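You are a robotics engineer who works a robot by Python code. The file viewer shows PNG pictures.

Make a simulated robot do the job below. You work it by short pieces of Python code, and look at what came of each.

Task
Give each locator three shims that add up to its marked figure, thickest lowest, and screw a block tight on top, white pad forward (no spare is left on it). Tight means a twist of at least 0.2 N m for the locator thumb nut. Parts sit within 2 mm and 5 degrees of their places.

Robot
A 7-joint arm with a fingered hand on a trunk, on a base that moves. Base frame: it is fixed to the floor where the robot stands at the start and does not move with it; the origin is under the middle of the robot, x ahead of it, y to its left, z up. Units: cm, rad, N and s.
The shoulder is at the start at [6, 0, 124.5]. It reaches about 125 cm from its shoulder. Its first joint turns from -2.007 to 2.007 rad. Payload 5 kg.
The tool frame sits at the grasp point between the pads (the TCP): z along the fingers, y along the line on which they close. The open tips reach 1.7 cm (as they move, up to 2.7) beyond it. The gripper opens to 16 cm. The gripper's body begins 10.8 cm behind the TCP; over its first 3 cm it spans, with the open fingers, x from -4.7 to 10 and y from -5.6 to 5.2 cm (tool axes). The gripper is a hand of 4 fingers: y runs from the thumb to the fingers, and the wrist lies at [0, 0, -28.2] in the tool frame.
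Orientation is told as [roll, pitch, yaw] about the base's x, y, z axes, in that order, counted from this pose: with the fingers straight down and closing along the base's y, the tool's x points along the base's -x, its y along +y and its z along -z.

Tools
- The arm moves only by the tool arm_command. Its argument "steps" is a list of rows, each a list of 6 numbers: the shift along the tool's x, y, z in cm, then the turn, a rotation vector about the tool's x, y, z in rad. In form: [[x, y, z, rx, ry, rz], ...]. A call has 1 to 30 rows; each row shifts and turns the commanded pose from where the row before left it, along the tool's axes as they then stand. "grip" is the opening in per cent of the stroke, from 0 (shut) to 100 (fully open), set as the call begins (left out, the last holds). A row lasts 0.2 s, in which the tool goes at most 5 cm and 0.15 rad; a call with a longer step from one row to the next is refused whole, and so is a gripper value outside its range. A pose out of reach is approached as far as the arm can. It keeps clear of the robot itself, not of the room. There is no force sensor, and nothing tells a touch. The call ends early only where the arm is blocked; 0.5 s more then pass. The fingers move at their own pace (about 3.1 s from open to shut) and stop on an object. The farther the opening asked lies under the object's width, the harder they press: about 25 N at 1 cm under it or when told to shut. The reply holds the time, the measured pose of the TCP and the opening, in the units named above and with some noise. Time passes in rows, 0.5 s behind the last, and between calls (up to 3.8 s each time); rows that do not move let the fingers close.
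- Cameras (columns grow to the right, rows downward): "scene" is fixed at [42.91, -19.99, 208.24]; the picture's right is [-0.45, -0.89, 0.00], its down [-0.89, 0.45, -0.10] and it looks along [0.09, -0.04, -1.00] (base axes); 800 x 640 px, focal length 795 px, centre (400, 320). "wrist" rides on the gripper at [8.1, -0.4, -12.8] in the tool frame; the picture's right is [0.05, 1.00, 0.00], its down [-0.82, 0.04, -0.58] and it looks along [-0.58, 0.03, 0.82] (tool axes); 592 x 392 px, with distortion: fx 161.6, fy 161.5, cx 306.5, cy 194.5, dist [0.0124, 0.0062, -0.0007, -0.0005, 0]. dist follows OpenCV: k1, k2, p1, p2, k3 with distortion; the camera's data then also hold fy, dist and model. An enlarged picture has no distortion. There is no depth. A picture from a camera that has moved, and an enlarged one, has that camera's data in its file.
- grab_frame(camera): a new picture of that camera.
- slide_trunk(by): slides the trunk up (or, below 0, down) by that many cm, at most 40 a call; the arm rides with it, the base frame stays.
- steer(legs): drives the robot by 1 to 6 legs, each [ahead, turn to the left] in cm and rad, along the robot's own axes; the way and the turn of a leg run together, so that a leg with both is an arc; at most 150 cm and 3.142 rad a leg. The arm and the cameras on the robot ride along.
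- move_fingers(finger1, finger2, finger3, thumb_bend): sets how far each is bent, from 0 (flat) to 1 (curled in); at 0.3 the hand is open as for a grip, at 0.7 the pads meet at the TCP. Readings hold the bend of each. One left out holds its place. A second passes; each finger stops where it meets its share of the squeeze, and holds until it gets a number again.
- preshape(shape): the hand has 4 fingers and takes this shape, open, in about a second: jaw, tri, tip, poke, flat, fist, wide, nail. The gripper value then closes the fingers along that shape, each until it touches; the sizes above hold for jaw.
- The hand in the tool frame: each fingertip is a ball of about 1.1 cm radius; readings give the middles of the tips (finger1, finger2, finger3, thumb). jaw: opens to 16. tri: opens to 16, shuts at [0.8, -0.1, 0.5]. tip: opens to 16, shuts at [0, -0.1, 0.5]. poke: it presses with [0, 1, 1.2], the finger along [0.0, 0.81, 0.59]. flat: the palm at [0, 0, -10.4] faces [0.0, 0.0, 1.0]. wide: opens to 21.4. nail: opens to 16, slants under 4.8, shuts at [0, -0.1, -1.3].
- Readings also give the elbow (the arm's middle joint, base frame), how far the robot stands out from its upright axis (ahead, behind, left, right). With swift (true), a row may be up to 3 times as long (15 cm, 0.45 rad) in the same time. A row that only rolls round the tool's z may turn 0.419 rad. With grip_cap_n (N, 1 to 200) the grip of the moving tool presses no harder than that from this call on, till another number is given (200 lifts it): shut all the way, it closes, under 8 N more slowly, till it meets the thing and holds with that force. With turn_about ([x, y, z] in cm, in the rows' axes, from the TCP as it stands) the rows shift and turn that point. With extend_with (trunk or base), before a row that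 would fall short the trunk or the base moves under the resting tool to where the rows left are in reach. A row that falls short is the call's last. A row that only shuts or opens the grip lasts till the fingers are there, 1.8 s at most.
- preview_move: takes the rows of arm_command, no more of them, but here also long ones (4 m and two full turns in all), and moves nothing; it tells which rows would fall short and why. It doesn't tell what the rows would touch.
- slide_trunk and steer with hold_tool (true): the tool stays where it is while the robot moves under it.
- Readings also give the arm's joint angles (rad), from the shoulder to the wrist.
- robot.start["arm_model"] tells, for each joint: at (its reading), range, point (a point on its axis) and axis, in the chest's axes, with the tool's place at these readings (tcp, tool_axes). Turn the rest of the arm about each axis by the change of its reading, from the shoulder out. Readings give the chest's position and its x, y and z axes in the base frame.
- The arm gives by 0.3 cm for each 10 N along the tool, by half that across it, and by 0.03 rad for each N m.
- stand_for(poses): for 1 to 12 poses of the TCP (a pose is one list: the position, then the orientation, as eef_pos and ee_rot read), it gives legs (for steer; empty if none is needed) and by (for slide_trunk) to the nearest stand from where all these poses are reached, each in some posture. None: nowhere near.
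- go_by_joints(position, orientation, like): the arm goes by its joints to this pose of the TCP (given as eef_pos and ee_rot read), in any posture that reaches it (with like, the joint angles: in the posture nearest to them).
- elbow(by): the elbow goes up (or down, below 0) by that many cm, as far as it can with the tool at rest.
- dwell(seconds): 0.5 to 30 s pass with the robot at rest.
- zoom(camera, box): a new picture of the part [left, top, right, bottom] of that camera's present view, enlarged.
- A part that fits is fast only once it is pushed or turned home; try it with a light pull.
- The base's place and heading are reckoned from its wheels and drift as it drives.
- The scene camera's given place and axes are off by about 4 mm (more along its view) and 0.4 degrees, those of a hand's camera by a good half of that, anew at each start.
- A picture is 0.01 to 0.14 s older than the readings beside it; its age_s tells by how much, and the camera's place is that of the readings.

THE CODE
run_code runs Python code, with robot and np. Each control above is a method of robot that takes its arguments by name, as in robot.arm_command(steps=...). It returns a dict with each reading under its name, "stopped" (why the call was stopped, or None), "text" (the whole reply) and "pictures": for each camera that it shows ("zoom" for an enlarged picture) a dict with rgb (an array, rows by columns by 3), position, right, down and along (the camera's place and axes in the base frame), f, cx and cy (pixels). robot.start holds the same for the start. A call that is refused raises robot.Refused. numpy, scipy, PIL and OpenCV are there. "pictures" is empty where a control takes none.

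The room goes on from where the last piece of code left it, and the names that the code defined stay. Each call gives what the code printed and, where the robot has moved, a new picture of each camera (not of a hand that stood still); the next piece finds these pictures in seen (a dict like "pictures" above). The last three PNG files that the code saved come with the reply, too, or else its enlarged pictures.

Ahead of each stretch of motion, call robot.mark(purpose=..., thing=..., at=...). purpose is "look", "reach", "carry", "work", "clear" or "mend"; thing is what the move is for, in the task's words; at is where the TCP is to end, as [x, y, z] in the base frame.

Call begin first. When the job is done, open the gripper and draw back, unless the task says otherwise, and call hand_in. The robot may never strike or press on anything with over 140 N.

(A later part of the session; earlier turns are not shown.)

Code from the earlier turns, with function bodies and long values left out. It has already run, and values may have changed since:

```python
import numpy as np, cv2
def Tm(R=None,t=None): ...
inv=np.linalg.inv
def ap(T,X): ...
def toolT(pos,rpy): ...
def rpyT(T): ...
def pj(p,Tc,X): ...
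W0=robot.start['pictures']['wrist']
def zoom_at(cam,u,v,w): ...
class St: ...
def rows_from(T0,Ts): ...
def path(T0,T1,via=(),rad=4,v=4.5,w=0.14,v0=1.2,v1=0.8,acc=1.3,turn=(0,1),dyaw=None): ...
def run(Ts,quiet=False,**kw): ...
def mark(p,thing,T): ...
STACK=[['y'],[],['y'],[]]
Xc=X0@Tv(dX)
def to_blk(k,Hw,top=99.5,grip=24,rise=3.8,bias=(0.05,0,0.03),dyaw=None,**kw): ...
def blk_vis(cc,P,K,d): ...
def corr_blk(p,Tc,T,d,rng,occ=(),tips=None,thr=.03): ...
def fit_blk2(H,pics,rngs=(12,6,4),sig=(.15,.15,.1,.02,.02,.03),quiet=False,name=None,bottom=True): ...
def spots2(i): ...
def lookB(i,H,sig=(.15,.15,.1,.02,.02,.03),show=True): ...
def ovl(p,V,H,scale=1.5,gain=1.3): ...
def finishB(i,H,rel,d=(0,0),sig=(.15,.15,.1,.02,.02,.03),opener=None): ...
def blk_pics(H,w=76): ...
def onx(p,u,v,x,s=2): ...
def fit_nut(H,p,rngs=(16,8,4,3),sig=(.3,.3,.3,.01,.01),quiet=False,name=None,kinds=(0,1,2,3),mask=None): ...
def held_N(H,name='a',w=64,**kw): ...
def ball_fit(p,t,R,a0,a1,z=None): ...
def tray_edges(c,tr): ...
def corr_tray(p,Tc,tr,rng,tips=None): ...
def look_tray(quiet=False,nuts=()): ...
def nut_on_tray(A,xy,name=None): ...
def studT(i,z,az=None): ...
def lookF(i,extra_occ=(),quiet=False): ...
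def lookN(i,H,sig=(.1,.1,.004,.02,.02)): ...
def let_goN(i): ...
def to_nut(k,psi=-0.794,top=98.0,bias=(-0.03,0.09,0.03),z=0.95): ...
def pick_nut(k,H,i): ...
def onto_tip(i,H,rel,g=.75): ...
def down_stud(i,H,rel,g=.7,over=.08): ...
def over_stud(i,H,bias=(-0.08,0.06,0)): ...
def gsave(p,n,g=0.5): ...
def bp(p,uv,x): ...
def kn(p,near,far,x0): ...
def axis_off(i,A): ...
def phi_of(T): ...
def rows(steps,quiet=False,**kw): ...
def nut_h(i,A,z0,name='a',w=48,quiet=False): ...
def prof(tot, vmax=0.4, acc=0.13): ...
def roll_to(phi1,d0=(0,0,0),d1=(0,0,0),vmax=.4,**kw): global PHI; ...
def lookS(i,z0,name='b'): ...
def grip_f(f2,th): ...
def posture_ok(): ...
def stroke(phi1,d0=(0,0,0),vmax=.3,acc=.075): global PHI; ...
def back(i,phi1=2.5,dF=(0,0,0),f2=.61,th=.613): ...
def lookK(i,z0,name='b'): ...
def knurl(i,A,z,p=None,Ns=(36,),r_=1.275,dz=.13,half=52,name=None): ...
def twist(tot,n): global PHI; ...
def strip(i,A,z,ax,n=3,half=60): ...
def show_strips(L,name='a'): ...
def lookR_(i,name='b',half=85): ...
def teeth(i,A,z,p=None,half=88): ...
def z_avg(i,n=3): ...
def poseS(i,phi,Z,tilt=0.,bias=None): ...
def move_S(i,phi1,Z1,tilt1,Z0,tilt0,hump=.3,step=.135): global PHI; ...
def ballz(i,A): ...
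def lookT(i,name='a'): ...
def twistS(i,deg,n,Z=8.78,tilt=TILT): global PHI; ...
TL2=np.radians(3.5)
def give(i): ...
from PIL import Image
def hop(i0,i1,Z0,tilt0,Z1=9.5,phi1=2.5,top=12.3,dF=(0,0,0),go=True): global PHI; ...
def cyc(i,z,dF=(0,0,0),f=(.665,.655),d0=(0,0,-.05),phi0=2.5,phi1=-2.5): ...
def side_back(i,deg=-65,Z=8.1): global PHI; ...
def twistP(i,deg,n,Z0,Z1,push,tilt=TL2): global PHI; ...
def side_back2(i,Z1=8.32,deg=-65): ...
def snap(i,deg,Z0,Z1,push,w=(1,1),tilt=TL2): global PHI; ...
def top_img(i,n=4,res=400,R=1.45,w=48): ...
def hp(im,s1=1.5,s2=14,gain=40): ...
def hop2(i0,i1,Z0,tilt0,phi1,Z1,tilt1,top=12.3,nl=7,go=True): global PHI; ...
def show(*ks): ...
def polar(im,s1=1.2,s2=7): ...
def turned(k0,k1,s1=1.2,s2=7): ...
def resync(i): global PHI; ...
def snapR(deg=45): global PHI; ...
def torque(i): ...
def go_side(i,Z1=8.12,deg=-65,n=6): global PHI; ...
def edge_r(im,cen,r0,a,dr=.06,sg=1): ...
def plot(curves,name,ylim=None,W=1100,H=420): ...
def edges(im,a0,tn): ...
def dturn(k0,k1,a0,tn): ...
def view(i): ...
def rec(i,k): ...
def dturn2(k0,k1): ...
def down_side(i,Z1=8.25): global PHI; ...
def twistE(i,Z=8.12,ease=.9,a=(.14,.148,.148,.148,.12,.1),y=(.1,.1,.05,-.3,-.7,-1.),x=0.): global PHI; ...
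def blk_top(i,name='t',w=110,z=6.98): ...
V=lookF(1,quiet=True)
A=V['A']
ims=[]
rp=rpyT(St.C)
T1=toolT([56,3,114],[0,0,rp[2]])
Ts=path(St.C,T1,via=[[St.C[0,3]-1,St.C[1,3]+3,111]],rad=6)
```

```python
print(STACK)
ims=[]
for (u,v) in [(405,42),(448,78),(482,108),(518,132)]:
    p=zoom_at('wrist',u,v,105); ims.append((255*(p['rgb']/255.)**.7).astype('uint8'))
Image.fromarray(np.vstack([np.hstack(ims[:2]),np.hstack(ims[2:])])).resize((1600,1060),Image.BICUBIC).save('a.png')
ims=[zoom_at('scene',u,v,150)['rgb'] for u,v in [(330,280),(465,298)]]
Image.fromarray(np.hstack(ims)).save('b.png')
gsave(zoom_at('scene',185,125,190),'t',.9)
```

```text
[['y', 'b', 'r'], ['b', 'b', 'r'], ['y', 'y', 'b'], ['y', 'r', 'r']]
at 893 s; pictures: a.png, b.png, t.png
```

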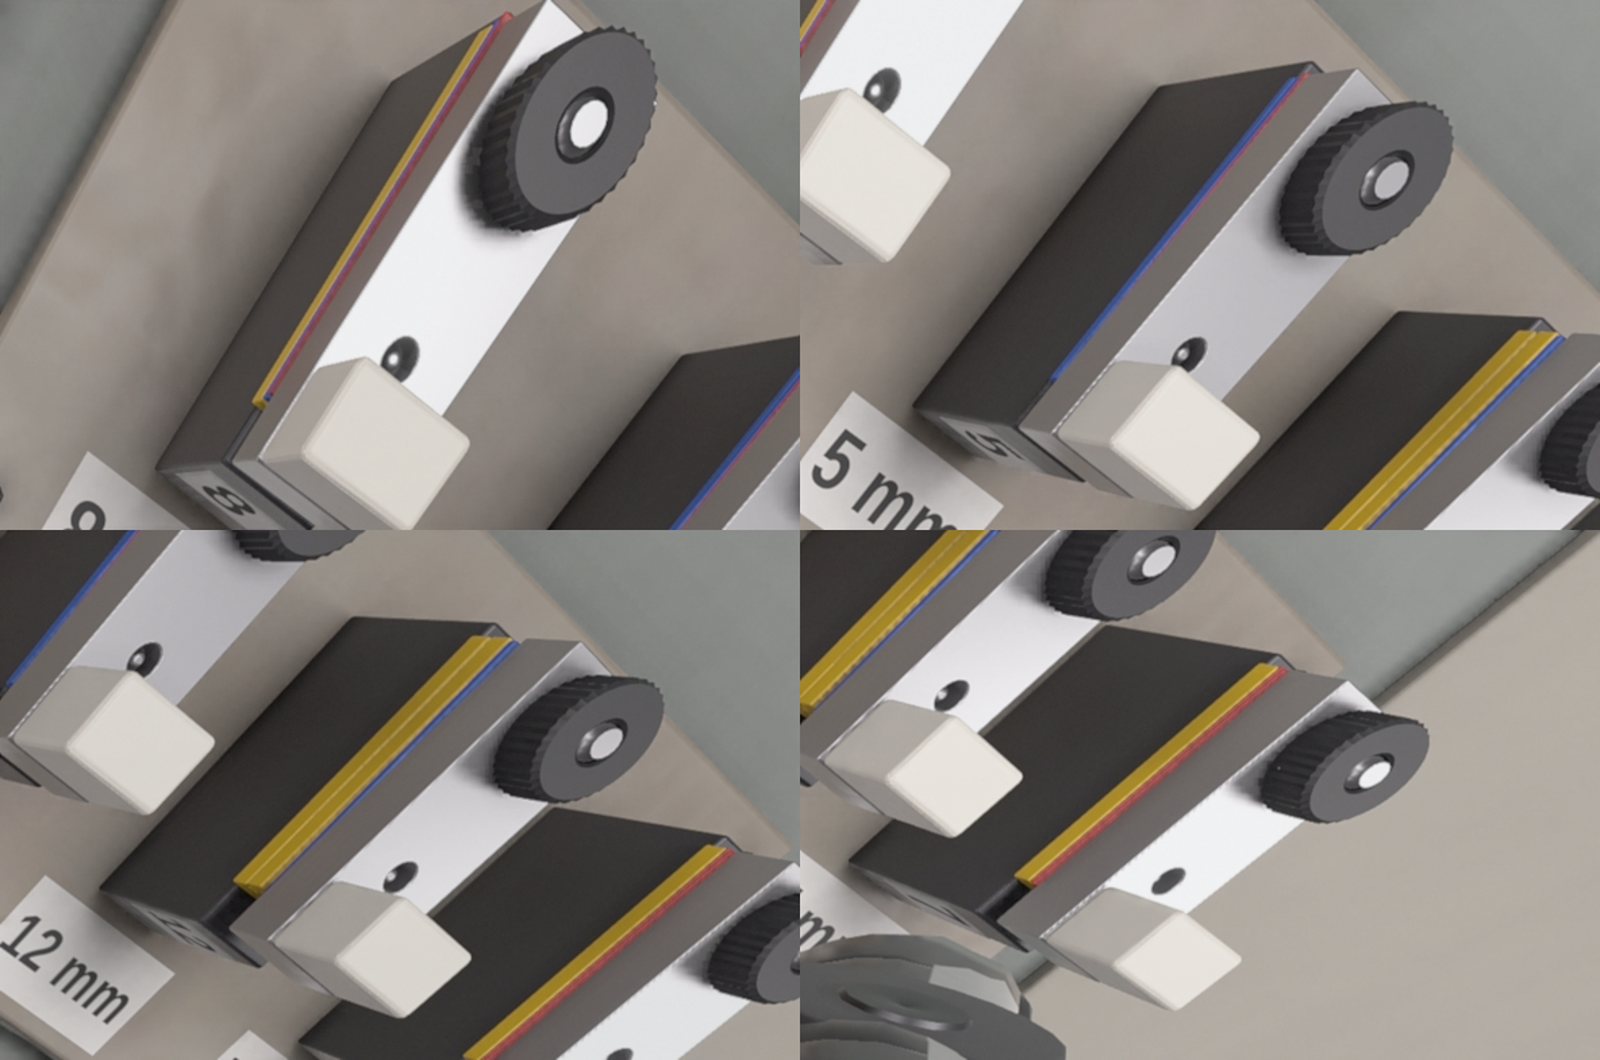

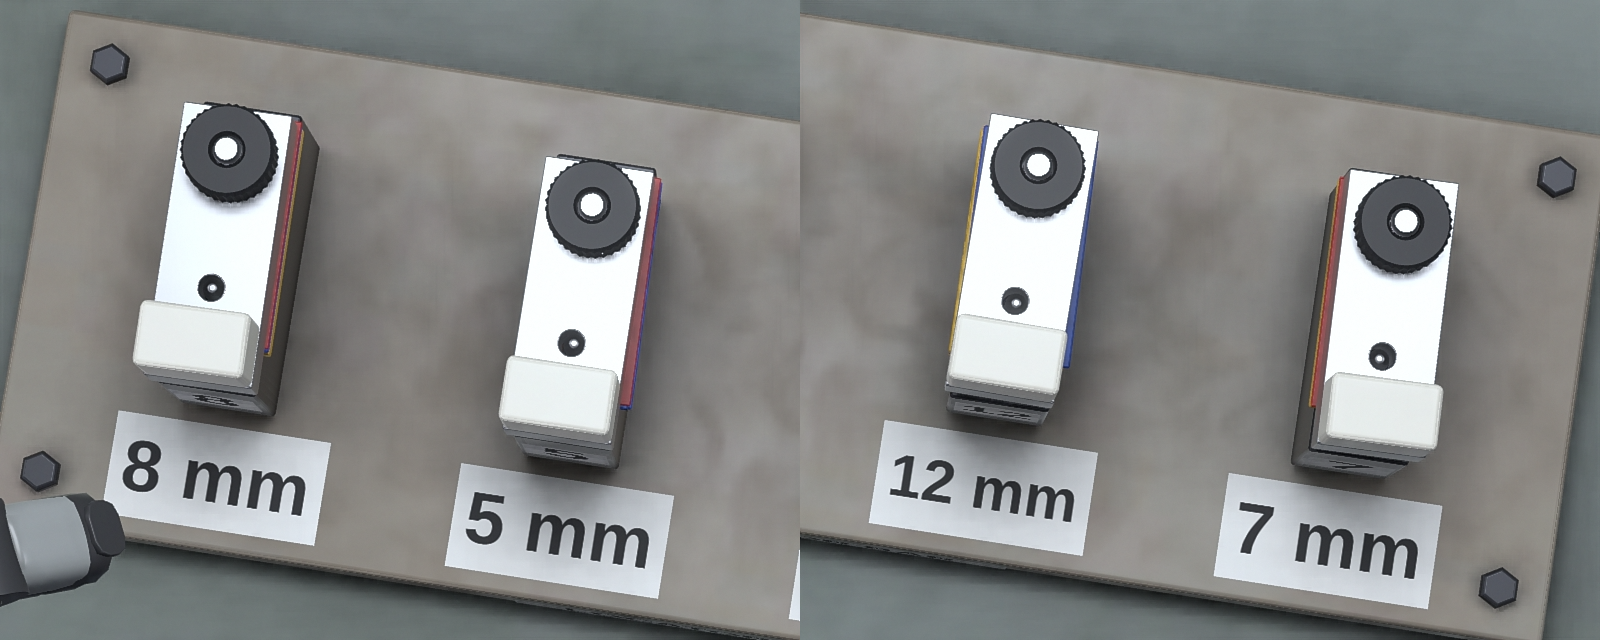

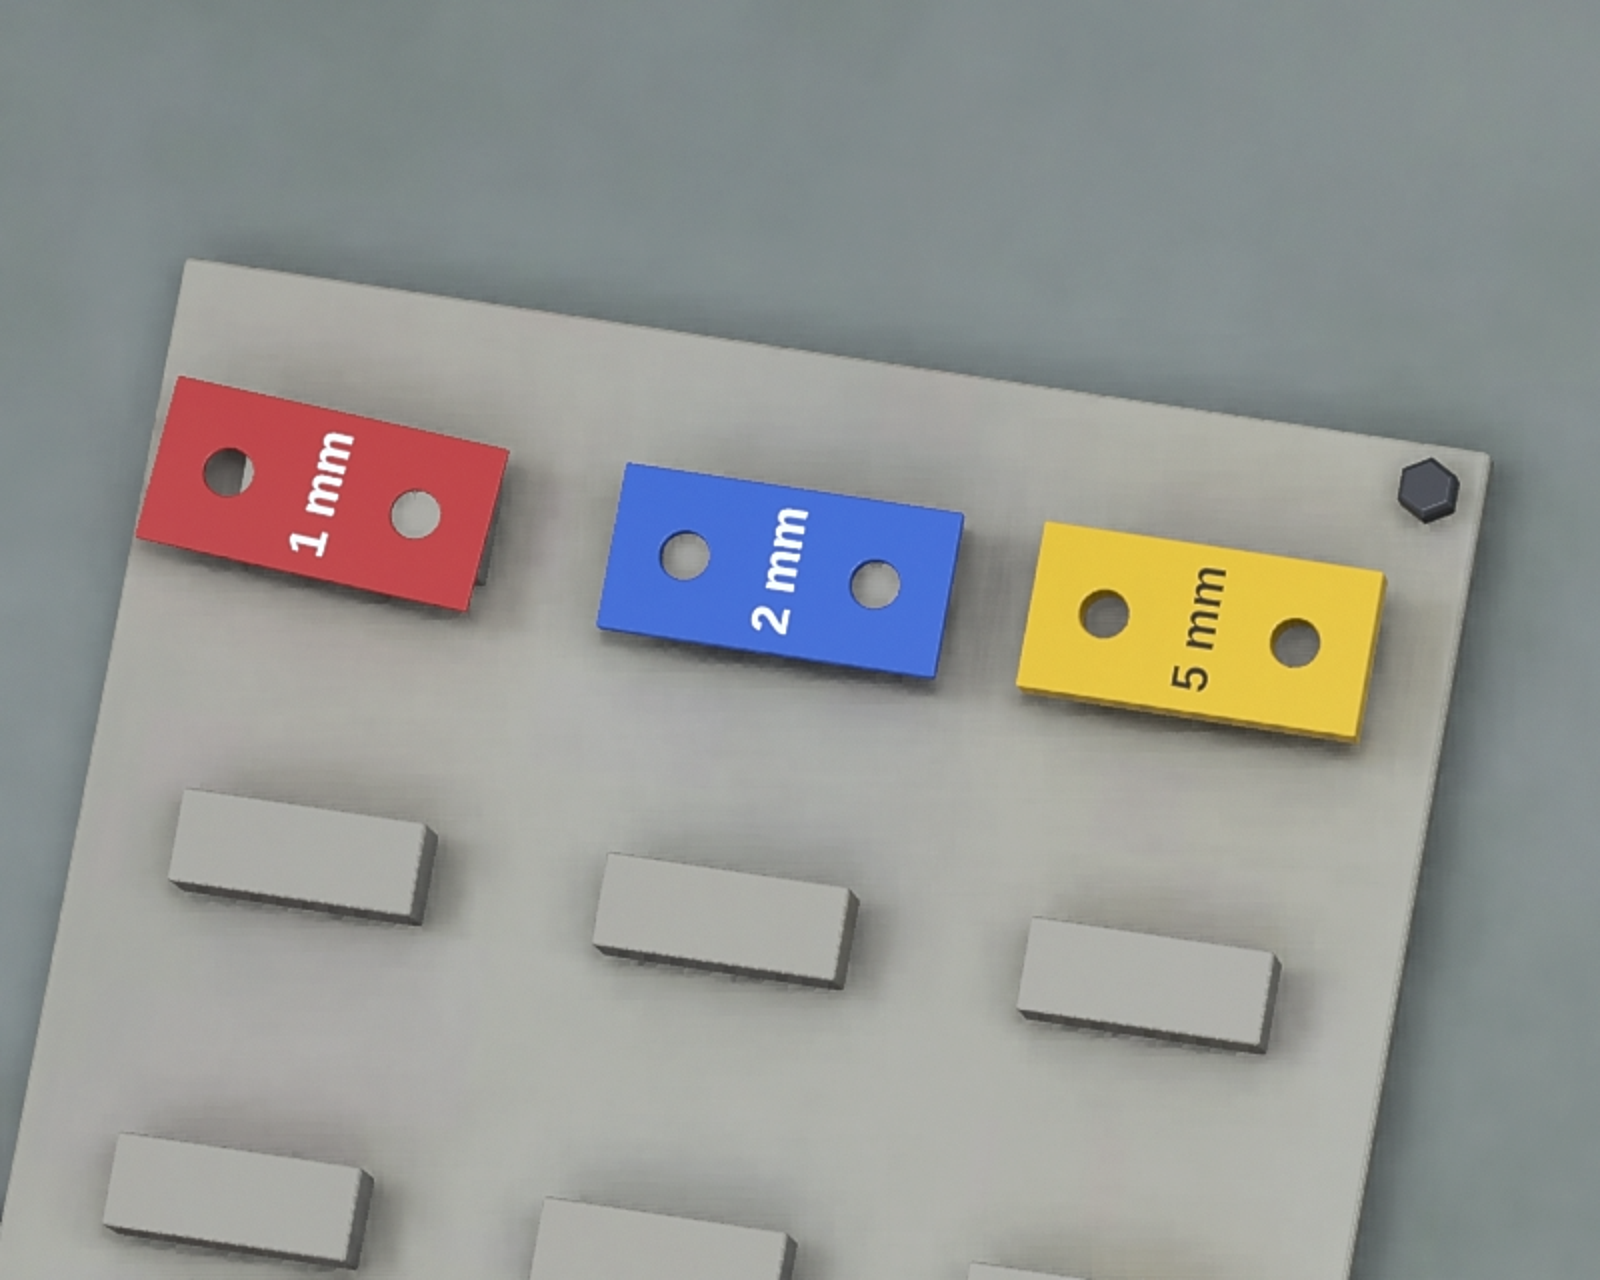

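Request:
hand_in()

```text
Handed in.
```

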